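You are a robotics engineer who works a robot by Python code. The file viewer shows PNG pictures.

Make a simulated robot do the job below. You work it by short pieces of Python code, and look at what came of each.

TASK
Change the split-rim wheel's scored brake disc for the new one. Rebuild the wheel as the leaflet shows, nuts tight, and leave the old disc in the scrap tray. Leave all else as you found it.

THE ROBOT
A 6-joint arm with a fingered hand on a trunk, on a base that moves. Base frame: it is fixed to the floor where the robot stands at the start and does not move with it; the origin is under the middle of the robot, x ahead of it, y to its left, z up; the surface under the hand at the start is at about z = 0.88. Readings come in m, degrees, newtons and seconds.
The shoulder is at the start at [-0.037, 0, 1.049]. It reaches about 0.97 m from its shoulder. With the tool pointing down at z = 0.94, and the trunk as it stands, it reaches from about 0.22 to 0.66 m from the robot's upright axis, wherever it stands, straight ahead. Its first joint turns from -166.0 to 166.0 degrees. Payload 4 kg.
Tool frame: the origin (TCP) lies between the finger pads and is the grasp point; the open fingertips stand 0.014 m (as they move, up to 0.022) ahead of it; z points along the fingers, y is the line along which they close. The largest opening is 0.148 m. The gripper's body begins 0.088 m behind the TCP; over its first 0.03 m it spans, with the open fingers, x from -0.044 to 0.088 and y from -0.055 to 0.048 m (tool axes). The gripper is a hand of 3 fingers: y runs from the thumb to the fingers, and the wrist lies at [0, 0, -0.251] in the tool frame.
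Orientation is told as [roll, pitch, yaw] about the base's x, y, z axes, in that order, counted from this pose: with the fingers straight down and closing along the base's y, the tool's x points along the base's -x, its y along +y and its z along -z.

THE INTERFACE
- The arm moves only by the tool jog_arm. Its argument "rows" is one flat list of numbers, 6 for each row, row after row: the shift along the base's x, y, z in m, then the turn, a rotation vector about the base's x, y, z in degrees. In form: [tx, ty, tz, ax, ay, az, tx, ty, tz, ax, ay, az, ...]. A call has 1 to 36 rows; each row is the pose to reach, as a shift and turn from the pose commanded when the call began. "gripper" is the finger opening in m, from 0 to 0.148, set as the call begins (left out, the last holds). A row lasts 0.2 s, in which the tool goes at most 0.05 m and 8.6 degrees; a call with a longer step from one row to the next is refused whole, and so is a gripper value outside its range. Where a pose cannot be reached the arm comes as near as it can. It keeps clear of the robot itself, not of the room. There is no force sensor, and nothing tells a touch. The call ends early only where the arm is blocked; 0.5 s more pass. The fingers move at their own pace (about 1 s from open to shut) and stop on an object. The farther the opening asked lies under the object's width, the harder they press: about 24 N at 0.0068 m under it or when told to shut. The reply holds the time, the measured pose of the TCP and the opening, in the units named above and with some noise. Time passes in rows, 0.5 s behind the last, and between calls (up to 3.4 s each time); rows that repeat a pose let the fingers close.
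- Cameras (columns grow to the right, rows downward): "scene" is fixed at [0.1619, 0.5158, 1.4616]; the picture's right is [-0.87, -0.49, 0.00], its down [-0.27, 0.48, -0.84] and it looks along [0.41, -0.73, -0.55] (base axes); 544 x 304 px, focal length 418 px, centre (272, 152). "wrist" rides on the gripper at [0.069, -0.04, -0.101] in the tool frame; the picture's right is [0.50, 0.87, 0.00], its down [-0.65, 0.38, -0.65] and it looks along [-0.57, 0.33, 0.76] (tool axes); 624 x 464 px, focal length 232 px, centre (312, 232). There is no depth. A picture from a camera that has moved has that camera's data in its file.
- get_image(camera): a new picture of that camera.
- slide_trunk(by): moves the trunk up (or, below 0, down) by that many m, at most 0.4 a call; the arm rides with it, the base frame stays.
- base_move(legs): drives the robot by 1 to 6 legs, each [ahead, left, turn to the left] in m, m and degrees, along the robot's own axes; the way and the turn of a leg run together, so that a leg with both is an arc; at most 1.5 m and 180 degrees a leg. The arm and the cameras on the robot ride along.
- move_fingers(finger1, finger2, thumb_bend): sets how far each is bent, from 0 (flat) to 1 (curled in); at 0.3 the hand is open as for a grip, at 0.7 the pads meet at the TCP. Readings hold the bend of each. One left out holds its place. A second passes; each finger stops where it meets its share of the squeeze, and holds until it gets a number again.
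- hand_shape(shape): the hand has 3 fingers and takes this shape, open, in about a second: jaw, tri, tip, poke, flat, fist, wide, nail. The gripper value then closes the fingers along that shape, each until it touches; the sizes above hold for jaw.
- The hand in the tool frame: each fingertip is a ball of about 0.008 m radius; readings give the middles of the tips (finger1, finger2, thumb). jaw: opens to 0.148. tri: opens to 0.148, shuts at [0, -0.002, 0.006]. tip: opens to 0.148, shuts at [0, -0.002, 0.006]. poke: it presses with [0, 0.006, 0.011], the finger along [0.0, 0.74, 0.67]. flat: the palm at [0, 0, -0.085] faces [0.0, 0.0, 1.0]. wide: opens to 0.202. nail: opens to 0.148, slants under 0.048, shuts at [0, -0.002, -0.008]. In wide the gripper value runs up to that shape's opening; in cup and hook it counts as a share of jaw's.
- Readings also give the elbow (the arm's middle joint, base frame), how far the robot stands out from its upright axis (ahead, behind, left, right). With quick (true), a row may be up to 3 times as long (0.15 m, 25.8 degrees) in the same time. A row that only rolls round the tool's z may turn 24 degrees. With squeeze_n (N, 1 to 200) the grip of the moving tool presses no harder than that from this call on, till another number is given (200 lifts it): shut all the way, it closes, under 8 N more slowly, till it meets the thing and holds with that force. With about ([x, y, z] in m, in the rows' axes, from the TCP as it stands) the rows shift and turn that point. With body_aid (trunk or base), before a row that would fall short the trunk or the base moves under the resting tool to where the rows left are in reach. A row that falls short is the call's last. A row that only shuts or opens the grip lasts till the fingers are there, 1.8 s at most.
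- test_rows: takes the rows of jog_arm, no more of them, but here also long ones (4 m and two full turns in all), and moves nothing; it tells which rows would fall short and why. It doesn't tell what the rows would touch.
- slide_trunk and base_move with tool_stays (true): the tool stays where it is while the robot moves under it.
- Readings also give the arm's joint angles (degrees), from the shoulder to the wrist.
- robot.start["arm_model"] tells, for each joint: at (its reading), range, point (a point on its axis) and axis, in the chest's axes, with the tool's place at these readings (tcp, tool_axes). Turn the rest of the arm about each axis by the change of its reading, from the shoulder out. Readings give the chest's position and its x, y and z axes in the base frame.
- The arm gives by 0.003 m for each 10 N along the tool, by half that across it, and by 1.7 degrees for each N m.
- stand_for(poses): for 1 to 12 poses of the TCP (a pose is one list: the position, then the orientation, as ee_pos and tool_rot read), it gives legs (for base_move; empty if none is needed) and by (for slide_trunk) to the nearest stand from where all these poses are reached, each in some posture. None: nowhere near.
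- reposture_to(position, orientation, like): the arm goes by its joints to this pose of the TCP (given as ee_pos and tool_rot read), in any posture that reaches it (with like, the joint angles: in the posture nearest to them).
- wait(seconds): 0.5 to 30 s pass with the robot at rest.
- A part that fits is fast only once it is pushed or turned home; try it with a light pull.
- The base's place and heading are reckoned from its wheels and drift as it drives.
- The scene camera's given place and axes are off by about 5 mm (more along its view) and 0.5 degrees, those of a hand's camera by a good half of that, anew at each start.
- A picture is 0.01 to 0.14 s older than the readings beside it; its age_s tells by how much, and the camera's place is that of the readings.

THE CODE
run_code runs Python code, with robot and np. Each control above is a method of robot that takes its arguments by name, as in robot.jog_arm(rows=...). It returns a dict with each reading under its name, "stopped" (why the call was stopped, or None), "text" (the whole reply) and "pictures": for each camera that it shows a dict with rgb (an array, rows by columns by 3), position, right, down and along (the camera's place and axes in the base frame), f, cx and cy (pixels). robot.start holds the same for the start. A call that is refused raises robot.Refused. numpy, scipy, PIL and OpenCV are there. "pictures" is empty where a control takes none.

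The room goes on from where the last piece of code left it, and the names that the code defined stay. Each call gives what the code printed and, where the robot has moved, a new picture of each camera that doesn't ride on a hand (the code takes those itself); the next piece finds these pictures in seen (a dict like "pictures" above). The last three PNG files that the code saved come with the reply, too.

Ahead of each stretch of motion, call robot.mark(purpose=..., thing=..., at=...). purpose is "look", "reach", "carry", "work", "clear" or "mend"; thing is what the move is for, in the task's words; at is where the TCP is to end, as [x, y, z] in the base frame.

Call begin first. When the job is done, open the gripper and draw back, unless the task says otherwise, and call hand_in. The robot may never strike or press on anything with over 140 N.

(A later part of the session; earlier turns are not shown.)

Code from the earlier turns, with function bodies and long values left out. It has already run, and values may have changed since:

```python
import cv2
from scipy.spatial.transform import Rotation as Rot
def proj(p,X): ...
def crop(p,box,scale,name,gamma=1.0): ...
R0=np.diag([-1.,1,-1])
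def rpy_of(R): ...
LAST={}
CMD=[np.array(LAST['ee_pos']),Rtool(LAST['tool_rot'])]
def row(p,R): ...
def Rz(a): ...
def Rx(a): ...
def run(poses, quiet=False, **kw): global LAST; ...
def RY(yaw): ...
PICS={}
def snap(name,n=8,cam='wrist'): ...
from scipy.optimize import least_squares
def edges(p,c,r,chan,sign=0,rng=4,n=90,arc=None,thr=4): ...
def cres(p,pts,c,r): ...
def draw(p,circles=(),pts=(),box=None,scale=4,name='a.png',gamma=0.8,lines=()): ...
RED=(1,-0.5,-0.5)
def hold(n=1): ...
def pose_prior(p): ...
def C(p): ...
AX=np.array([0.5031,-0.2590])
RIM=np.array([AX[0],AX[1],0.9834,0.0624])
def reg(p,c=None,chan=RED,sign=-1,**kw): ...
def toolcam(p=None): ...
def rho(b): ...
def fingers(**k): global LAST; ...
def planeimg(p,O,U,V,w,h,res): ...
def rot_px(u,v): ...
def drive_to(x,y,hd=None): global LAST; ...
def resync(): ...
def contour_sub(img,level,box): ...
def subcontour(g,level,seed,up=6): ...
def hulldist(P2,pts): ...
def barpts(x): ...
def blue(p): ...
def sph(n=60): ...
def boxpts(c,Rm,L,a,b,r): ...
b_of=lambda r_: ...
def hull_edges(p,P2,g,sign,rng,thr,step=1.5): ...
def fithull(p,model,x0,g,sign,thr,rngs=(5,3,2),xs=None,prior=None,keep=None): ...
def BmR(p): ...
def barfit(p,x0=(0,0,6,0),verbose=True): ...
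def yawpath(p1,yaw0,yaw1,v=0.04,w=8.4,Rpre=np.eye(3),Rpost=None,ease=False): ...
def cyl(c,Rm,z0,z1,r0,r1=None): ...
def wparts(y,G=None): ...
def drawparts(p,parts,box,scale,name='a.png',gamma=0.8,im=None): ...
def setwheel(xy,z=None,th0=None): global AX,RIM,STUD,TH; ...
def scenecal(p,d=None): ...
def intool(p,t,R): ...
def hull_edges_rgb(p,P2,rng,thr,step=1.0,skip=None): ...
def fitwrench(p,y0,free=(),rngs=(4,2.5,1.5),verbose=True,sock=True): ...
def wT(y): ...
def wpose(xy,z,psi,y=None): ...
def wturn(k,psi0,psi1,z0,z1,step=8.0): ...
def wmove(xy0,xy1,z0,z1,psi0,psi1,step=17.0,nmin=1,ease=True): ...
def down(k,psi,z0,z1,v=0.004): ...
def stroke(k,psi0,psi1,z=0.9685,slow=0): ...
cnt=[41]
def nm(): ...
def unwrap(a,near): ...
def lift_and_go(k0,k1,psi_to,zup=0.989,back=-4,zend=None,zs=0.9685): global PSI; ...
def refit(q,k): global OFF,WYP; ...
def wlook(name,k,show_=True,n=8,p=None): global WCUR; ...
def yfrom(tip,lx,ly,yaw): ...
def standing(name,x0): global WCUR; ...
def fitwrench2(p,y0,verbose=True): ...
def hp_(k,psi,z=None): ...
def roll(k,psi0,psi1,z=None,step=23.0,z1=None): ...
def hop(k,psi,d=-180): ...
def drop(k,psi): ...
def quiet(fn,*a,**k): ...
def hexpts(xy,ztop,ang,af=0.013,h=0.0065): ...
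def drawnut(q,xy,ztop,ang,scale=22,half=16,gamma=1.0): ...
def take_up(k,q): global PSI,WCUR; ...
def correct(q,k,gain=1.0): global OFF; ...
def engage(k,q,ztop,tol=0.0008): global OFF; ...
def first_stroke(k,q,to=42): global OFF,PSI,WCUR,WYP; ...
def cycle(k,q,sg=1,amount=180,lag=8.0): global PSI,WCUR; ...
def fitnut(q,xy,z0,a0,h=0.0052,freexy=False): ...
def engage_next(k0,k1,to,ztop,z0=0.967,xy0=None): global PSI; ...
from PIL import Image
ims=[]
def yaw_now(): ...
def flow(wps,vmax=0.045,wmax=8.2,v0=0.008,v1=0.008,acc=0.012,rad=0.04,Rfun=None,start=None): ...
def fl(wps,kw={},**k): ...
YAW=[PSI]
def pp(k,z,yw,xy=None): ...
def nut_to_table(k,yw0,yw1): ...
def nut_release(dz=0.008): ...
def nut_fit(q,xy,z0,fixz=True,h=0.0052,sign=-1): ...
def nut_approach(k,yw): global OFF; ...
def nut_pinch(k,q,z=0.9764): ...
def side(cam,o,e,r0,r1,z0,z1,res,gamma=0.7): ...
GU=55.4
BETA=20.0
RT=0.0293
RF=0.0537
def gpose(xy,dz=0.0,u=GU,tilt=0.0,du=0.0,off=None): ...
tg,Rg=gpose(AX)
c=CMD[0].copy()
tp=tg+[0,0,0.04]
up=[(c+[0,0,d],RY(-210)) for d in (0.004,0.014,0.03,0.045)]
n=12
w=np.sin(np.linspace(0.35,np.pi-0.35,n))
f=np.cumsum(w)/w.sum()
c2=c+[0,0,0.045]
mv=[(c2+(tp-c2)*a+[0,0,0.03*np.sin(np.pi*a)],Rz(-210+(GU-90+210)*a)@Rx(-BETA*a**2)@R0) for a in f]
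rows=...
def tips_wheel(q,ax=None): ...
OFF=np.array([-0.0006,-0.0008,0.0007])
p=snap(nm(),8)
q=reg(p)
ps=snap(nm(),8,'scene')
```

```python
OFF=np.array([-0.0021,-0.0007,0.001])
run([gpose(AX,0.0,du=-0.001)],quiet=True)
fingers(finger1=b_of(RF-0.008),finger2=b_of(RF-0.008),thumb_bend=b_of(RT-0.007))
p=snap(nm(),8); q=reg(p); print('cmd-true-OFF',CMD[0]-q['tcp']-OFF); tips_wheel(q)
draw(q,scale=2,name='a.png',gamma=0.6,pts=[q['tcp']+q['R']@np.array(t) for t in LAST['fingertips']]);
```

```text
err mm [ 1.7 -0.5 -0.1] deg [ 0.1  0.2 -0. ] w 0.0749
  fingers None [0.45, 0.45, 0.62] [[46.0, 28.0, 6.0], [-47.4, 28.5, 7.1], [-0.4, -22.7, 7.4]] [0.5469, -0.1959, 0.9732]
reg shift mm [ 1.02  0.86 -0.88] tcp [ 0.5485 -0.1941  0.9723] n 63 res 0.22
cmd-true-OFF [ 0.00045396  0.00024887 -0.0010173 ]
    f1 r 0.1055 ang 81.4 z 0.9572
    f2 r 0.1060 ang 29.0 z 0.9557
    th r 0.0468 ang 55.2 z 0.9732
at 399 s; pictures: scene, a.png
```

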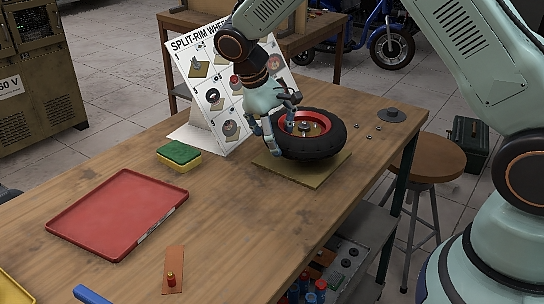

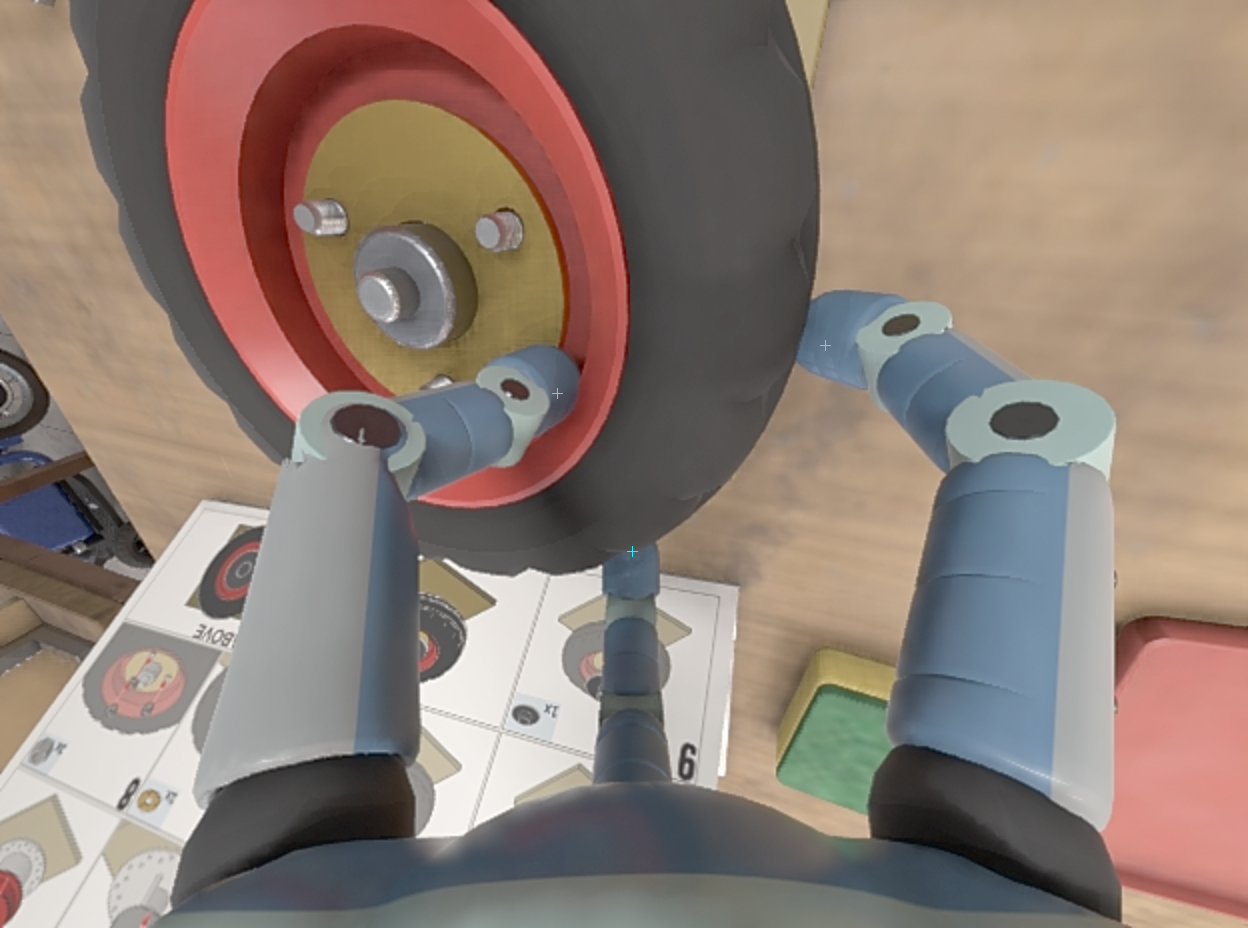

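```python
fingers(finger1=b_of(RF-0.008),finger2=b_of(RF-0.008),thumb_bend=b_of(0.015))
p=snap(nm(),8); q=reg(p); print('cmd-true-OFF',CMD[0]-q['tcp']-OFF); tips_wheel(q)
draw(q,scale=2,name='a.png',gamma=0.6,pts=[q['tcp']+q['R']@np.array(t) for t in LAST['fingertips']]);
```

```text
fingers None [0.45, 0.44, 0.66] [[46.0, 28.0, 6.0], [-47.0, 29.0, 5.9], [-0.5, -22.2, 8.3]] [0.5467, -0.196, 0.9734]
reg shift mm [ 0.6   0.42 -0.99] tcp [ 0.5479 -0.1947  0.9724] n 65 res 0.3
cmd-true-OFF [ 0.00107646  0.00080224 -0.00111055]
    f1 r 0.1049 ang 81.7 z 0.9573
    f2 r 0.1058 ang 29.3 z 0.9568
    th r 0.0461 ang 55.3 z 0.9723
at 400 s; pictures: scene, a.png
```

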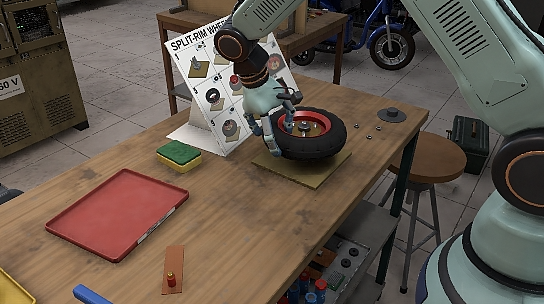

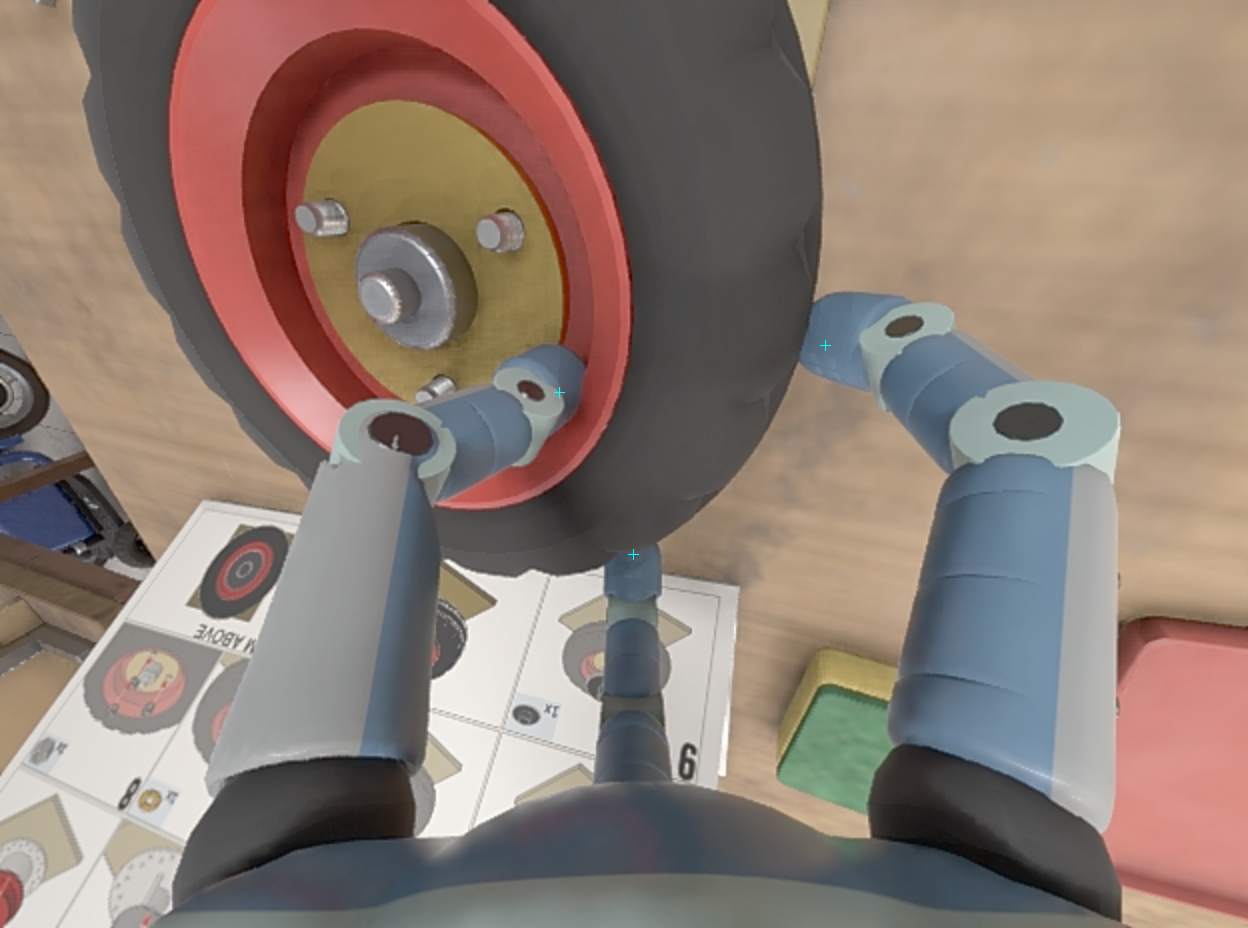

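```python
def cam_in(q,t,R):
    d=dict(q); d['position']=R.T@(np.array(q['position'])-t)
    for k_ in ('right','down','along'): d[k_]=R.T@np.array(q[k_])
    return d
def xR(x): return Rot.from_rotvec([x[3],x[4],0],degrees=True).as_matrix()
def fitobj(q,circles,x0,rngs=(6,3,2),tiltprior=None,verbose=True):
    x=np.array(x0,float)
    for rng in rngs:
        cam=cam_in(q,x[:3],xR(x))
        E=[edges(cam,(0,0,c[0]),c[1],c[2],c[3],rng,thr=c[4] if len(c)>4 else 4) for c in circles]
        def f(y):
            cam=cam_in(q,y[:3],xR(y))
            r=[cres(cam,e,(0,0,c[0]),c[1]) for c,e in zip(circles,E) if len(e)]
            return np.concatenate(r+([(y[3:]-np.array(x0[3:]))/tiltprior] if tiltprior else []))
        s=least_squares(f,x,loss='cauchy',f_scale=0.4,x_scale=[1e-3]*3+[1,1]); x=s.x
    if verbose: print('  obj',np.round(x[:3],4),'tilt xy',np.round(x[3:],2),'n',[len(e) for e in E],'res %.2f'%np.median(np.abs(s.fun)))
    return x
def drawobj(q,circles,x,**kw):
    cam=cam_in(q,x[:3],xR(x)); return draw(cam,circles=[np.r_[0,0,c[0],c[1]] for c in circles],**kw)
GREEN=(0,1,0)
RIMC=[(0,0.0624,RED,-1),(-0.0081,0.051,(1,0,0),1),(-0.0164,0.040,(0,1,-0.5),-1)]
x=fitobj(q,RIMC,[*RIM[:3],0,0]); X0=x.copy()
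robot.mark(purpose='carry',thing='tyre',at=[0.546,0.043,0.912])
run([gpose(AX,0.002,du=-0.002),gpose(AX,0.0045,du=-0.003),gpose(AX,0.007,du=-0.003)],quiet=True); print(LAST['fingertips'],LAST['bend'])
p=snap(nm(),8); q=C(p); q['tcp'],q['R']=pose_prior(p); print('cmd-prior',CMD[0]-q['tcp'])
x=fitobj(q,RIMC,x+[0,0,0.002,0,0],rngs=(8,4,2))
drawobj(q,RIMC,x,scale=2,gamma=0.6);
```

```text
obj [ 0.5085 -0.2525  0.9834] tilt xy [-0.21 -0.16] n [65, 75, 66] res 0.31
   err mm [ 1.   0.5 -1.4] deg [ 0.3  0.2 -0.1] w 0.0532
[[0.0462, 0.0291, 0.0051], [-0.0468, 0.03, 0.0061], [0.0003, -0.0211, 0.0093]] [0.45, 0.44, 0.66]
cmd-prior [-0.00120841 -0.0003325   0.00142054]
  obj [ 0.5075 -0.2538  0.9849] tilt xy [ 1.81 -1.5 ] n [65, 70, 67] res 0.28
at 401 s; pictures: scene, a.png
```

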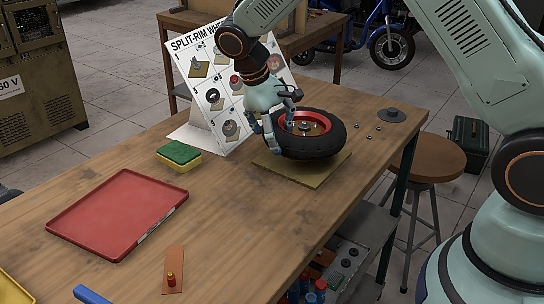

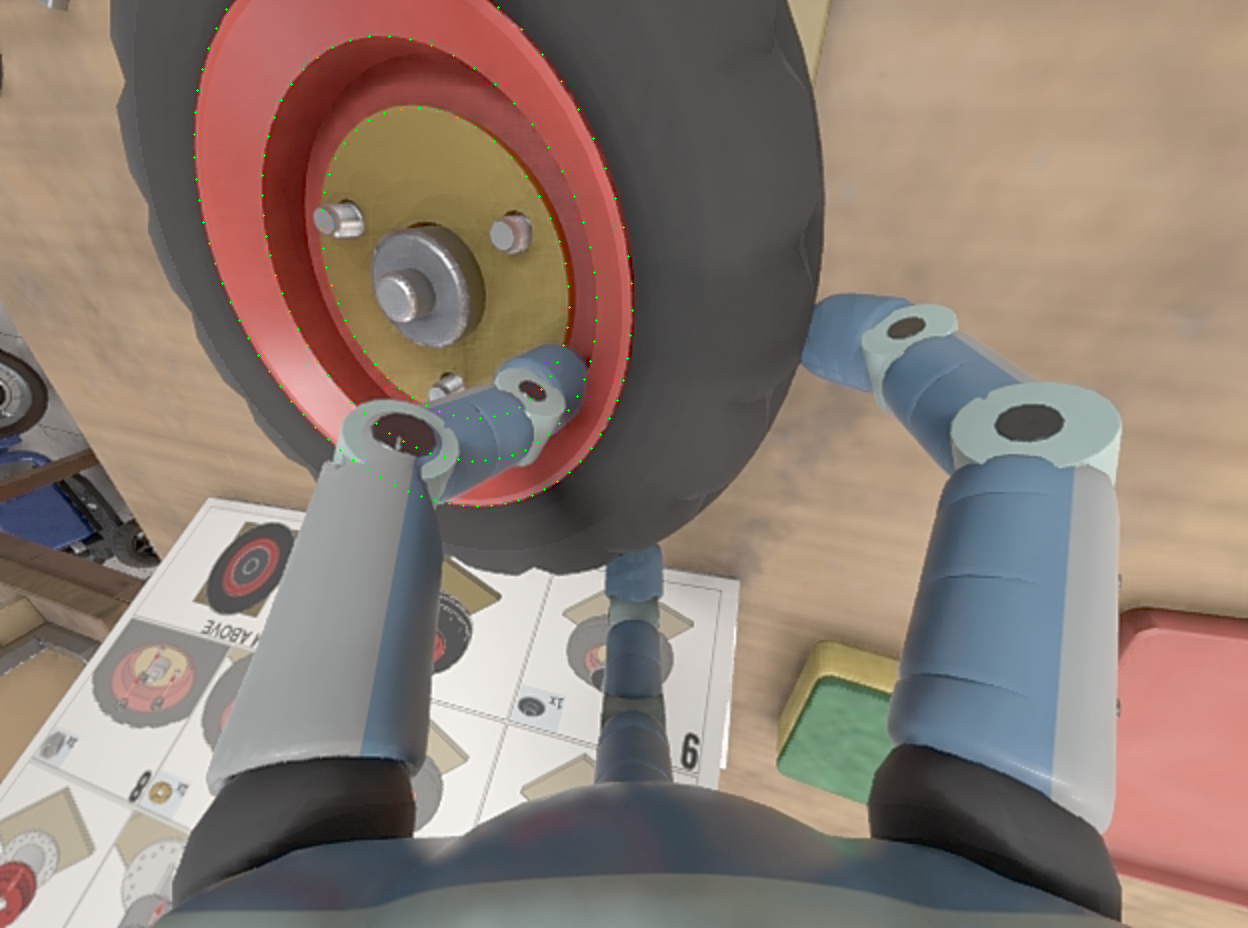

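```python
def glook(x,show_=True,n=6):
    p=snap(nm(),n); q=C(p); q['tcp'],q['R']=pose_prior(p); print('  cmd-prior',np.round((CMD[0]-q['tcp'])*1000,1),LAST['fingertips'],LAST['bend'])
    x=fitobj(q,RIMC,x,rngs=(10,5,3,2))
    Rw=Rz(GU-90); print('  droop %.1f side %.1f'%tuple((Rw.T@np.r_[x[3:],0])[:2]),'centre-AX',np.round((x[:2]-AX)*1000,1))
    q['x']=x; q['rel']=(q['R'].T@(x[:3]-q['tcp']),q['R'].T@xR(x))
    if show_: drawobj(q,RIMC,x,scale=2,gamma=0.6)
    return q
run([gpose(AX,0.008,du=-0.003,tilt=2),gpose(AX,0.009,du=-0.003,tilt=4.0)],quiet=True)
q=glook([*AX,0.989,1,-1])
```

```text
err mm [ 1.3  0.7 -0.8] deg [ 0.5 -0.1 -0. ] w 0.0544
  cmd-prior [-1.  -0.3  0.8] [[0.0466, 0.029, 0.0062], [-0.048, 0.0304, 0.0051], [-0.0003, -0.0221, 0.0103]] [0.45, 0.44, 0.66]
  obj [ 0.5072 -0.2544  0.9852] tilt xy [ 2.21 -1.91] n [65, 71, 68] res 0.28
  droop 2.9 side -0.3 centre-AX [-1.4 -2. ]
at 402 s; pictures: scene, a.png
```

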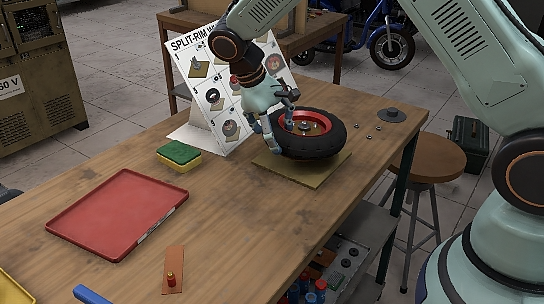

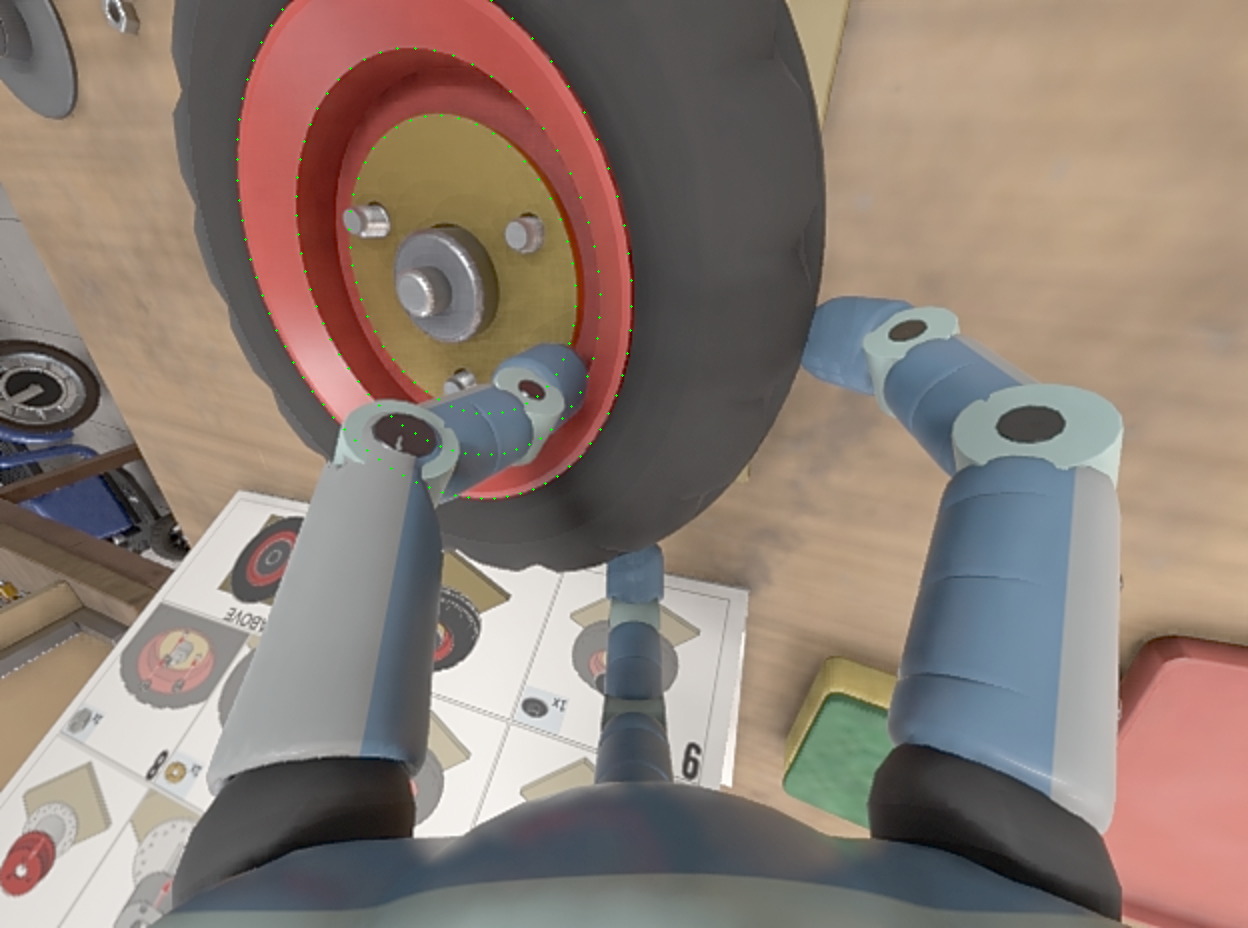

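```python
def tips_obj(q,read=None):
    x=q['x']; tips=(read or LAST)['fingertips']
    for n_,tip in zip(('f1','f2','th'),tips):
        w=xR(x).T@(q['tcp']+q['R']@np.array(tip)-x[:3]); print('   ',n_,'r %.4f ang %.1f z %.4f'%(np.hypot(*w[:2]),np.degrees(np.arctan2(w[1],w[0])),w[2]+0.9834))
for back in (3,2,1,0):
    p=PICS['w%d'%(cnt[0]-back)]; qq=C(p); qq['tcp'],qq['R']=pose_prior(p)
    qq['x']=fitobj(qq,RIMC,[*AX,0.984,1,-1],rngs=(10,5,3,2)); print(p['read']['time_s'],rpy_of(qq['R'])); tips_obj(qq,p['read'])
ps=snap(nm(),8,'scene'); crop(ps,(225,60,365,190),8,'b.png',gamma=0.6)
```

```text
obj [ 0.5074 -0.2533  0.9843] tilt xy [-0.23 -0.21] n [63, 73, 65] res 0.20
399.3 [-20.16225872   0.1682796  -34.57105594]
    f1 r 0.1057 ang 81.4 z 0.9576
    f2 r 0.1061 ang 29.1 z 0.9556
    th r 0.0469 ang 55.1 z 0.9733
  obj [ 0.5079 -0.2529  0.9843] tilt xy [-0.2  -0.16] n [65, 75, 66] res 0.33
400.2 [-20.16828443   0.1652126  -34.57501877]
    f1 r 0.1051 ang 81.7 z 0.9576
    f2 r 0.1059 ang 29.4 z 0.9567
    th r 0.0463 ang 55.3 z 0.9724
  obj [ 0.5075 -0.2538  0.9849] tilt xy [ 1.8  -1.48] n [65, 70, 67] res 0.29
401.1 [-19.88195585   0.28541867 -34.64720108]
    f1 r 0.1057 ang 81.7 z 0.9582
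    f2 r 0.1058 ang 29.5 z 0.9561
    th r 0.0467 ang 56.4 z 0.9729
  obj [ 0.5072 -0.2544  0.9852] tilt xy [ 2.21 -1.89] n [65, 71, 68] res 0.28
402.0 [-23.47176846   0.12248286 -34.6316341 ]
    f1 r 0.1049 ang 82.3 z 0.9570
    f2 r 0.1062 ang 29.1 z 0.9567
    th r 0.0459 ang 56.0 z 0.9757
at 402 s; pictures: b.png
```

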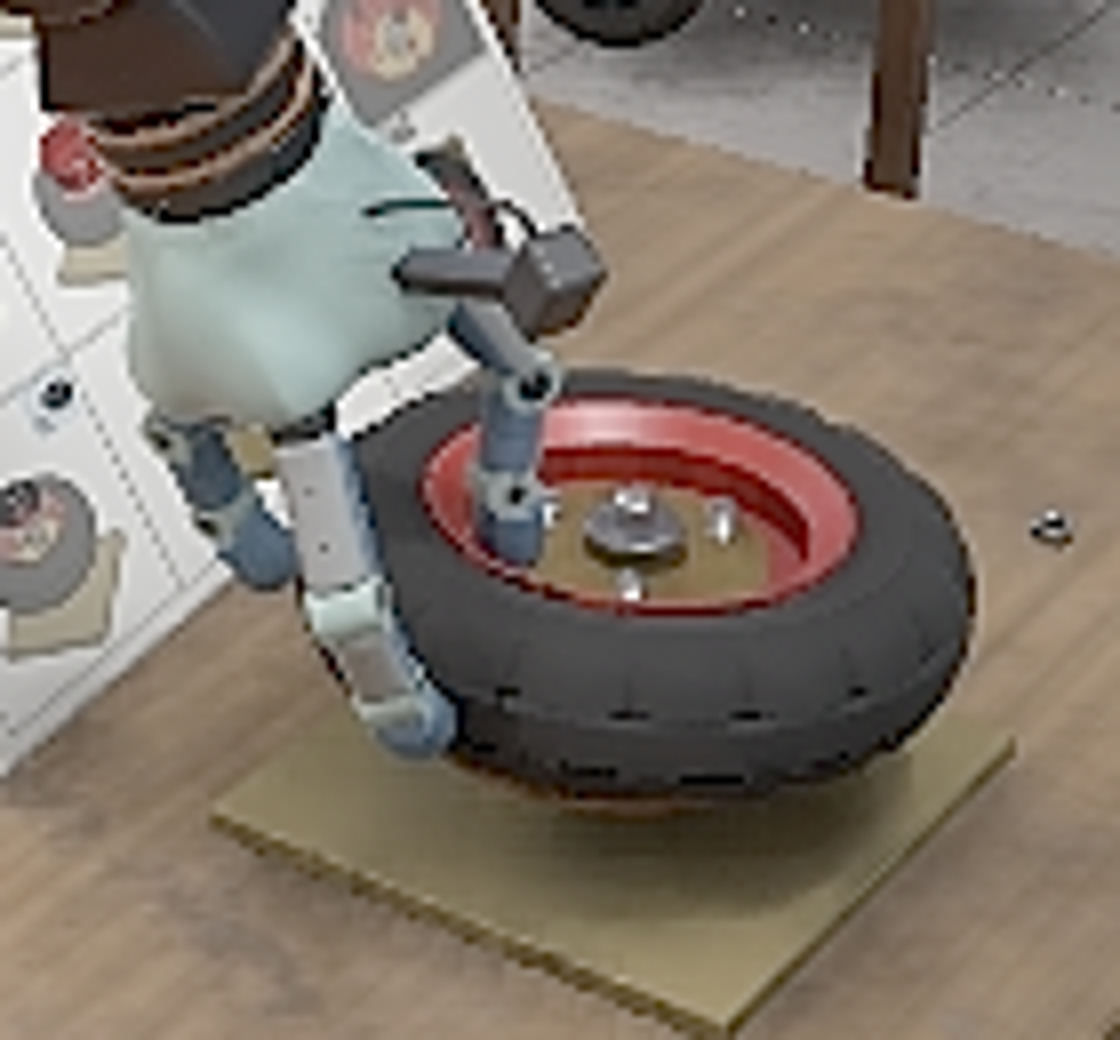

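```python
def side_tool(p,which,off,res=0.00025):
    cam=toolcam(p)
    e=np.array([0.866,0.5,0]) if which==0 else np.array([0,-1.,0]); nrm=np.array([0.5,-0.866,0]) if which==0 else np.array([1.,0,0])
    rs=np.arange(-0.005,0.10,res); zs=np.arange(-0.10,0.025,res); Z,Rr=np.meshgrid(zs,rs,indexing='ij')
    P=Rr[...,None]*e+Z[...,None]*np.array([0,0,1.])+off*nrm
    uv=proj(cam,P).astype(np.float32); a=(255*(cam['rgb']/255.)**0.8).astype(np.uint8)
    im=cv2.remap(a,uv[...,0]-0.5,uv[...,1]-0.5,cv2.INTER_CUBIC).copy()
    for g in np.arange(0,0.1,0.01):
        for h in np.arange(-0.1,0.025,0.01): cv2.circle(im,(int((g+0.005)/res),int((h+0.1)/res)),1,(0,255,255),-1)
        cv2.putText(im,'%d'%round(g*1000),(int((g+0.005)/res)-8,12),0,0.4,(0,255,255),1)
    for h in np.arange(-0.09,0.025,0.01): cv2.putText(im,'%d'%round(h*1000),(0,int((h+0.1)/res)+4),0,0.4,(0,255,255),1)
    tip=np.array(p['read']['fingertips'][which]); cv2.drawMarker(im,(int((tip@e+0.005)/res),int((tip[2]+0.1)/res)),(0,255,0),cv2.MARKER_CROSS,14,2)
    cv2.putText(im,'%s b%.2f t%.0f'%('f1' if which==0 else 'th',p['read']['bend'][which],p['read']['time_s']),(120,490),0,0.6,(255,255,0),2)
    return im
keys=[k_ for k_ in PICS if PICS[k_]['rgb'].shape[1]==624 and PICS[k_].get('read')]
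byt={PICS[k_]['read']['time_s']:k_ for k_ in keys}; print(list(byt.items())[-24:])
sel=[(397.6,0),(399.3,0),(397.6,2),(399.3,2),(400.2,2),(402.0,2)]
ims=[]
for t_,w_ in sel:
    k_=byt[min(byt,key=lambda a:abs(a-t_))]; ims.append(side_tool(PICS[k_],w_,0.0095))
Image.fromarray(np.vstack([np.hstack(ims[:3]),np.hstack(ims[3:])])).save('a.png')
```

```text
Traceback (most recent call last):
  File "code134", line 16, in <module>
    byt={PICS[k_]['read']['time_s']:k_ for k_ in keys}; print(list(byt.items())[-24:])
         ~~~~~~~~~~~~~~~~^^^^^^^^^^
KeyError: 'time_s'
at 402 s; pictures: none, as the robot has not moved
```

```python
byt={PICS[k_]['read']['time_s']:k_ for k_ in keys if 'time_s' in PICS[k_]['read']}; print(list(byt.items())[-24:])
sel=[(397.6,0),(399.3,0),(397.6,2),(399.3,2),(400.2,2),(402.0,2)]
ims=[]
for t_,w_ in sel:
    k_=byt[min(byt,key=lambda a:abs(a-t_))]; ims.append(side_tool(PICS[k_],w_,0.0095))
Image.fromarray(np.vstack([np.hstack(ims[:3]),np.hstack(ims[3:])])).save('a.png')
sel=[(386,0),(388,0),(386,2),(390,2),(391.3,2),(391.3,0)]
ims=[]
for t_,w_ in sel:
    k_=byt[min(byt,key=lambda a:abs(a-t_))]; ims.append(side_tool(PICS[k_],w_,0.0095))
Image.fromarray(np.vstack([np.hstack(ims[:3]),np.hstack(ims[3:])])).save('b.png')
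```

```text
[(358.3, 'w150'), (359.4, 'w151'), (362.4, 'w152'), (365.3, 'w153'), (367.1, 'w154'), (369.7, 'w155'), (370.8, 'w156'), (373.4, 'w157'), (376.9, 'w158'), (379.0, 'w159'), (382.7, 'w164'), (384.7, 'w165'), (386.0, 'w167'), (387.1, 'w168'), (387.8, 'w169'), (389.1, 'w170'), (390.2, 'w171'), (391.3, 'w173'), (396.1, 'w174'), (397.5, 'w176'), (399.3, 'w178'), (400.2, 'w179'), (401.1, 'w180'), (402.0, 'w181')]
at 402 s; pictures: a.png, b.png
```

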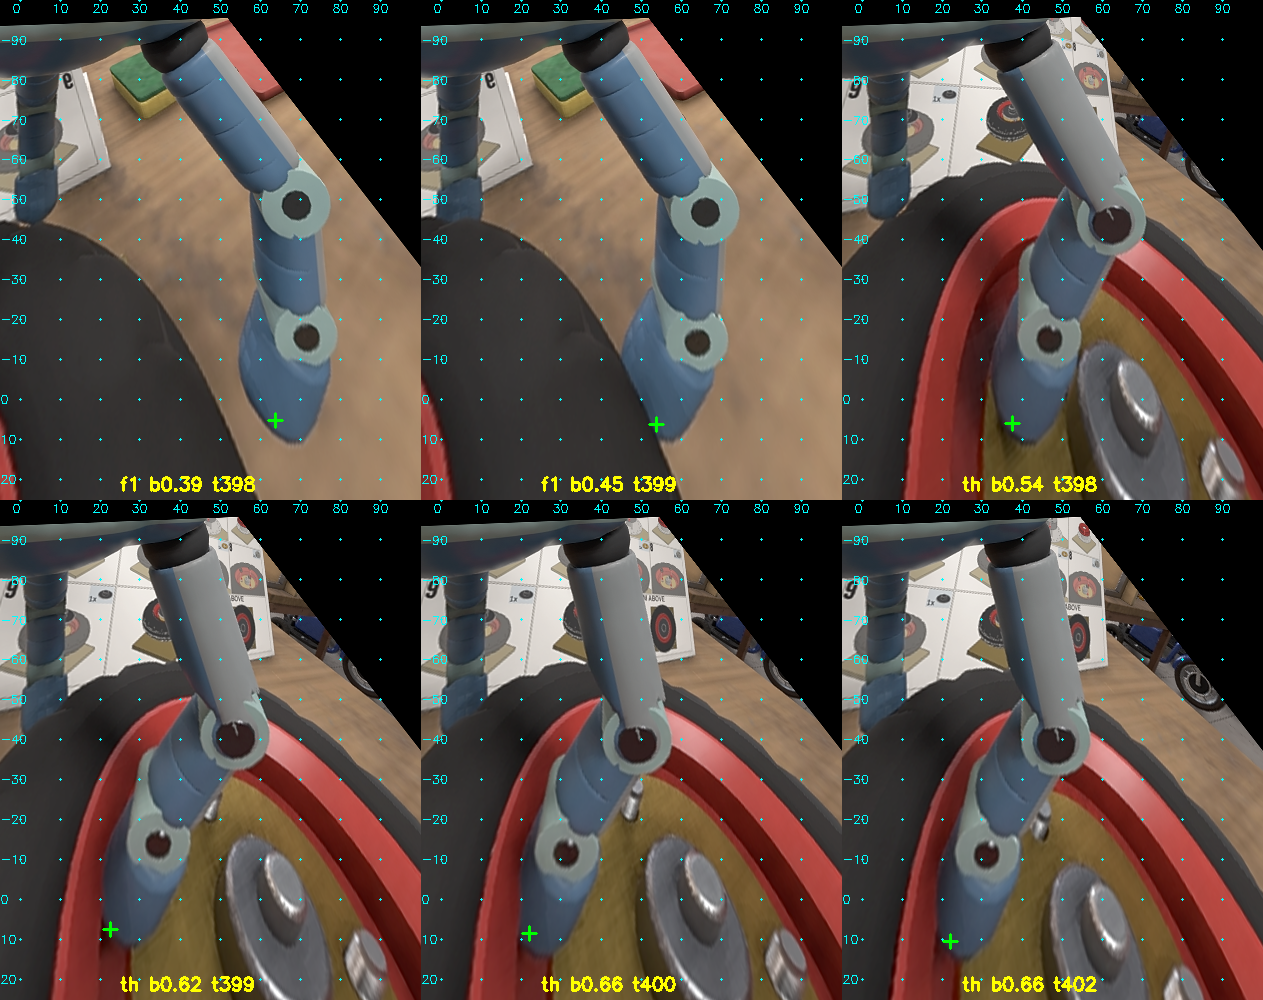

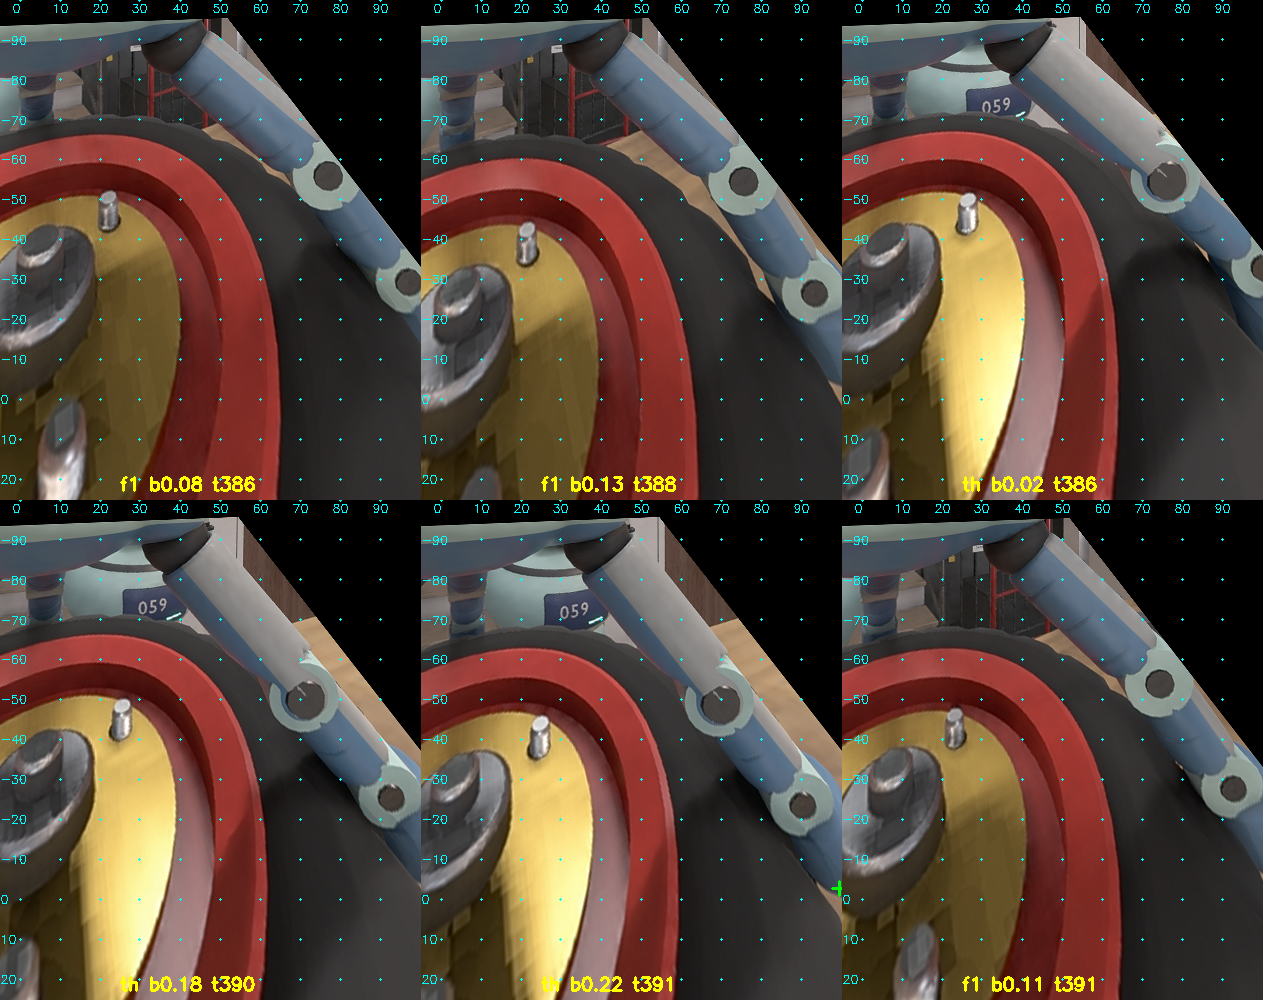

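```python
robot.mark(purpose='mend',thing='tyre',at=[float(v) for v in gpose(AX)[0]])
quiet(run,[gpose(AX,0.007,du=-0.003,tilt=2),gpose(AX,0.004,du=-0.002,tilt=1),gpose(AX,0.001,du=-0.001,tilt=0.5)])
fingers(finger1=b_of(RF+0.008),finger2=b_of(RF+0.008),thumb_bend=b_of(0.034))
p=snap(nm(),6); q=C(p); x=fitobj(q,RIMC,[*RIM[:3],0,0])
OFF=np.array([-0.0005,-0.0008,0.0007]); YE=-94.6
robot.mark(purpose='reach',thing='outer rim',at=[float(AX[0]),float(AX[1]),0.982])
up=[gpose(AX,dz,du=-0.001) for dz in (0.008,0.022,0.04)]
quiet(run,up)
c2=CMD[0].copy(); tp=np.r_[AX,1.012]+OFF; n=8; w=np.sin(np.linspace(0.6,np.pi-0.35,n)); f=np.cumsum(w)/w.sum()
mv=[(c2+(tp-c2)*a+[0,0,0.012*np.sin(np.pi*a)],Rz(GU-90+(YE-GU+90)*a)@Rx(-BETA*(1-a))@R0) for a in f]
run(mv,gripper=0.056,quick=True); YAW[0]=YE; print(LAST['fingertips'],LAST['shape'])
p=snap(nm(),8); q=reg(p); print(CMD[0]-q['tcp']); tips_wheel(q); x=fitobj(q,RIMC,[*RIM[:3],0,0])
draw(q,scale=2,name='a.png',gamma=0.6,pts=[q['tcp']+q['R']@np.array(t) for t in LAST['fingertips']]);
```

```text
fingers None [0.41, 0.41, 0.54] [[54.2, 31.4, 6.6], [-53.2, 31.4, 5.7], [0.1, -35.5, 6.5]] [0.5461, -0.1933, 0.9724]
  obj [ 0.5075 -0.2532  0.9846] tilt xy [-0.   -0.09] n [63, 82, 74] res 0.22
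t 407.4 stopped None pos [0.5086, -0.2535, 1.0105] rot [-0.1, 0.4, -94.4] w 0.0561 bend [0.55, 0.55, 0.55]
   q [24.4, 22.0, 0.0, 105.3, 3.6, 47.6, -21.9] base [0.0755, -0.0615, 0.4] trunk [-0.299, 0.018] out [0.488, 0.26, 0.352, 0.264]
   err mm [ 0.5 -0.3 -2.2] deg [0.4 0.1 0.2] w 0.0561
[[0.0314, 0.0178, 0.0063], [-0.0306, 0.0182, 0.0058], [0.0001, -0.0355, 0.0065]] wide
reg shift mm [ 0.17  0.71 -0.04] tcp [ 0.5084 -0.2532  1.0104] n 70 res 0.09
[-0.00035342  0.00004063  0.0022921 ]
    f1 r 0.0354 ang 55.5 z 1.0043
    f2 r 0.0363 ang -64.4 z 1.0044
    th r 0.0356 ang 176.7 z 1.0039
  obj [ 0.5086 -0.2523  0.9835] tilt xy [-0.   0.1] n [70, 79, 72] res 0.16
at 407 s; pictures: scene, a.png
```

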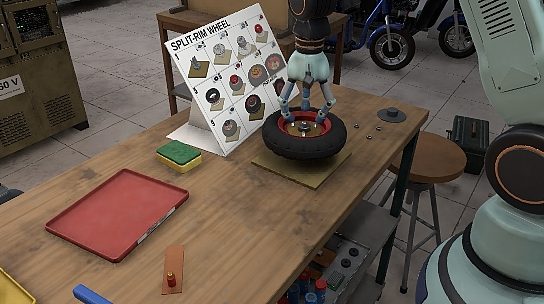

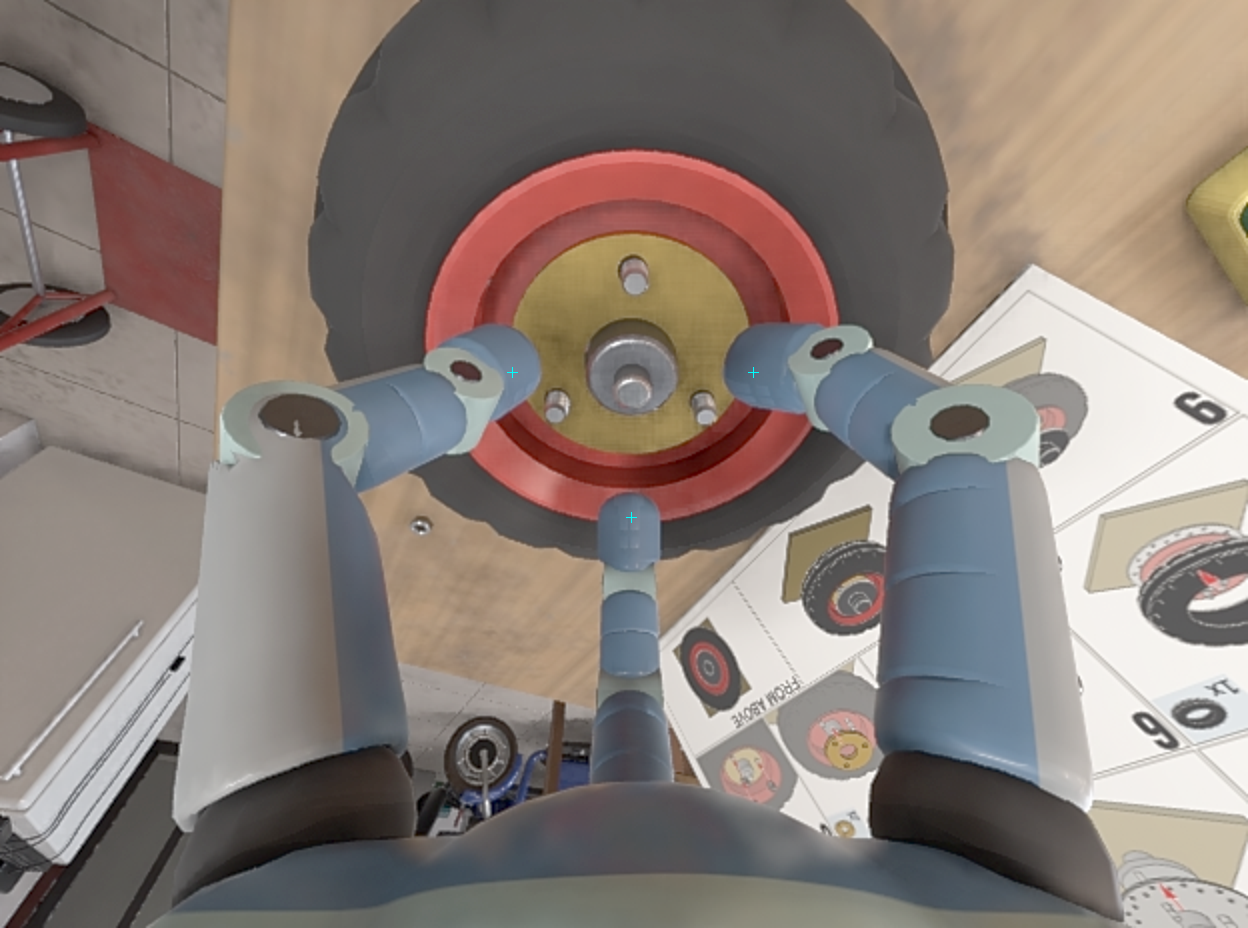

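```python
OFF=np.array([-0.0003,-0.0002,0.0012])
def vp(xy,z,yaw): return (np.r_[xy,z]+OFF,RY(yaw))
run([vp(AX,z,YE) for z in (1.003,0.993,0.986,0.9825,0.9812)],quiet=True)
p=snap(nm(),6); q=reg(p); print(CMD[0]-q['tcp']); tips_wheel(q); print(LAST['fingertips'])
run(hold(1),gripper=0.078); print(LAST['fingertips'])
p=snap(nm(),8); q=reg(p); print(CMD[0]-q['tcp']); tips_wheel(q)
draw(q,scale=2,name='a.png',gamma=0.6,pts=[q['tcp']+q['R']@np.array(t) for t in LAST['fingertips']]);
Image.fromarray(np.hstack([side_tool(p,0,0.0095),side_tool(p,2,0.0095)])).save('b.png')
```

```text
err mm [-0.1  0.2 -0.2] deg [0.  0.  0.1] w 0.0562
reg shift mm [0.34 0.55 0.06] tcp [ 0.5087 -0.2526  0.9826] n 70 res 0.16
[-0.00038685 -0.00000531 -0.00018418]
    f1 r 0.0360 ang 55.7 z 0.9763
    f2 r 0.0358 ang -63.8 z 0.9768
    th r 0.0354 ang 175.6 z 0.9760
[[0.0314, 0.0178, 0.0063], [-0.0306, 0.0182, 0.0058], [0.0001, -0.0355, 0.0065]]
t 414.2 stopped None pos [0.5094, -0.2522, 0.9842] rot [0.7, 0.0, -94.4] w 0.0734 bend [0.51, 0.51, 0.5]
   q [24.2, 24.2, 0.0, 106.8, 3.9, 43.2, -22.1] base [0.0755, -0.0615, 0.4] trunk [-0.299, 0.018] out [0.486, 0.26, 0.352, 0.267]
   err mm [1.1 0.4 1.8] deg [-0.1 -0.7  0.2] w 0.0734
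[[0.0379, 0.022, 0.0057], [-0.0384, 0.0223, 0.0062], [0.0002, -0.0432, 0.0051]]
reg shift mm [-0.36  1.16 -0.43] tcp [ 0.5091 -0.2525  0.9837] n 70 res 0.31
[-0.00078105 -0.00010061 -0.00132721]
    f1 r 0.0441 ang 54.8 z 0.9783
    f2 r 0.0447 ang -63.7 z 0.9778
    th r 0.0426 ang 175.4 z 0.9781
at 414 s; pictures: scene, a.png, b.png
```

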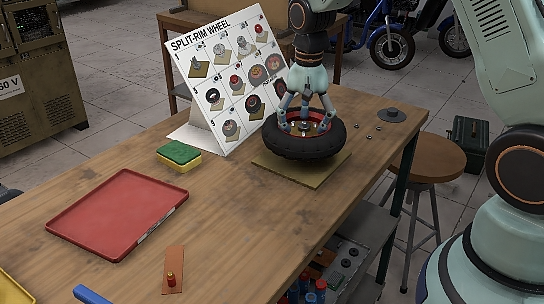

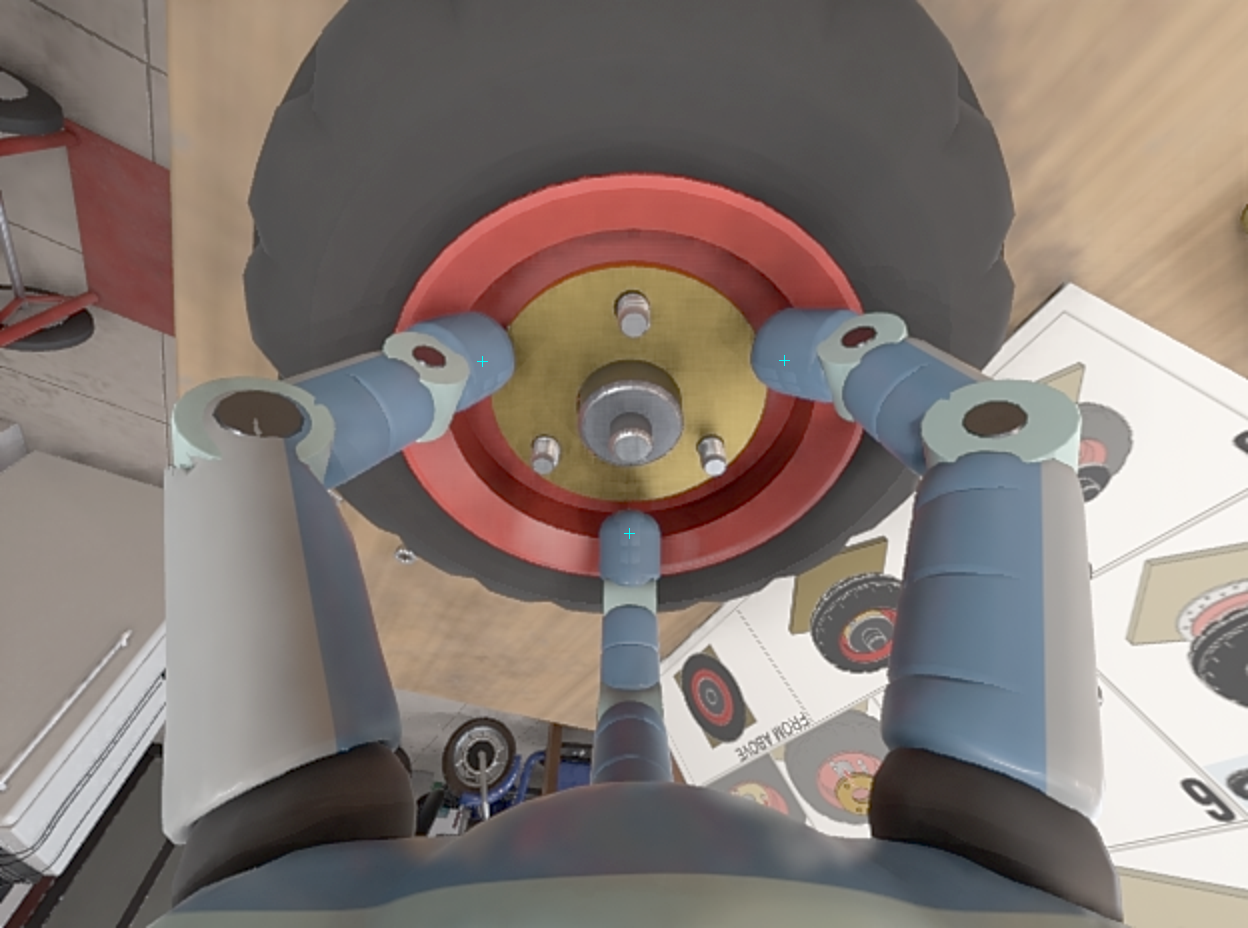

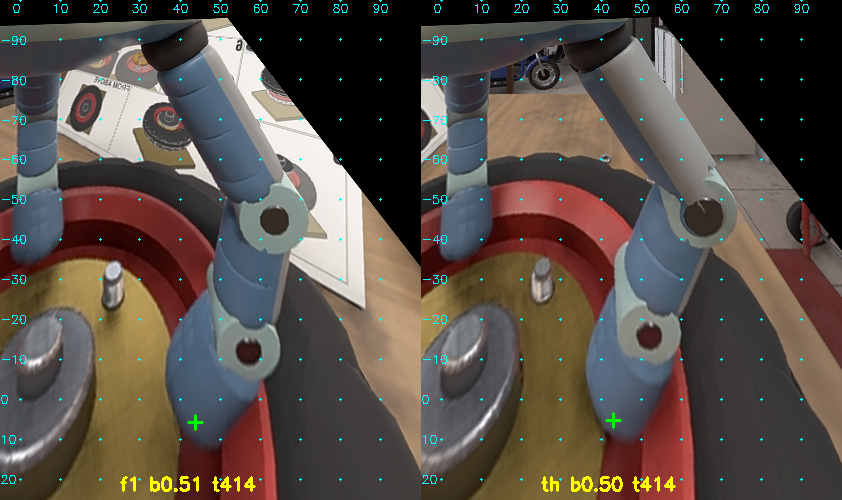

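```python
run([vp(AX,0.9795,YE),vp(AX,0.979,YE)],quiet=True,gripper=0.086); print(LAST['fingertips'],LAST['time_s'])
p=snap(nm(),6); q=reg(p); print(CMD[0]-q['tcp']); tips_wheel(q)
robot.mark(purpose='carry',thing='outer rim',at=[0.595,-0.43,0.902])
run([vp(AX,z,YE) for z in (0.982,0.985,0.988,0.991)],quiet=True); print(LAST['fingertips'],LAST['time_s'])
q=glook([*AX,0.988,0,0]); tips_obj(q)
```

```text
err mm [1.2 0.5 3.7] deg [ 0.  -0.8  0.2] w 0.0745
[[0.038, 0.0211, 0.006], [-0.037, 0.0221, 0.0044], [0.0002, -0.0432, 0.0051]] 414.9
reg shift mm [-0.15  0.41 -0.46] tcp [ 0.5093 -0.2524  0.9834] n 70 res 0.32
[-0.00097506 -0.00013511 -0.00319871]
    f1 r 0.0438 ang 55.7 z 0.9778
    f2 r 0.0435 ang -62.7 z 0.9792
    th r 0.0424 ang 175.3 z 0.9777
   err mm [ 0.   0.6 -0.9] deg [ 0.1 -0.   0.1] w 0.0872
[[0.0369, 0.0205, 0.0052], [-0.0373, 0.021, 0.0046], [0.0002, -0.0443, 0.0042]] 416.3
  cmd-prior [-0.   0.   1.2] [[0.0369, 0.0205, 0.0052], [-0.0373, 0.021, 0.0046], [0.0002, -0.0443, 0.0042]] [0.51, 0.51, 0.49]
  obj [ 0.5077 -0.2524  0.9909] tilt xy [-0.23  1.34] n [70, 70, 79] res 0.24
  droop -0.9 side 1.0 centre-AX [-0.8 -0. ]
    f1 r 0.0425 ang 55.6 z 0.9792
    f2 r 0.0432 ang -64.4 z 0.9792
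    th r 0.0436 ang 175.4 z 0.9783
at 416 s; pictures: scene, a.png
```

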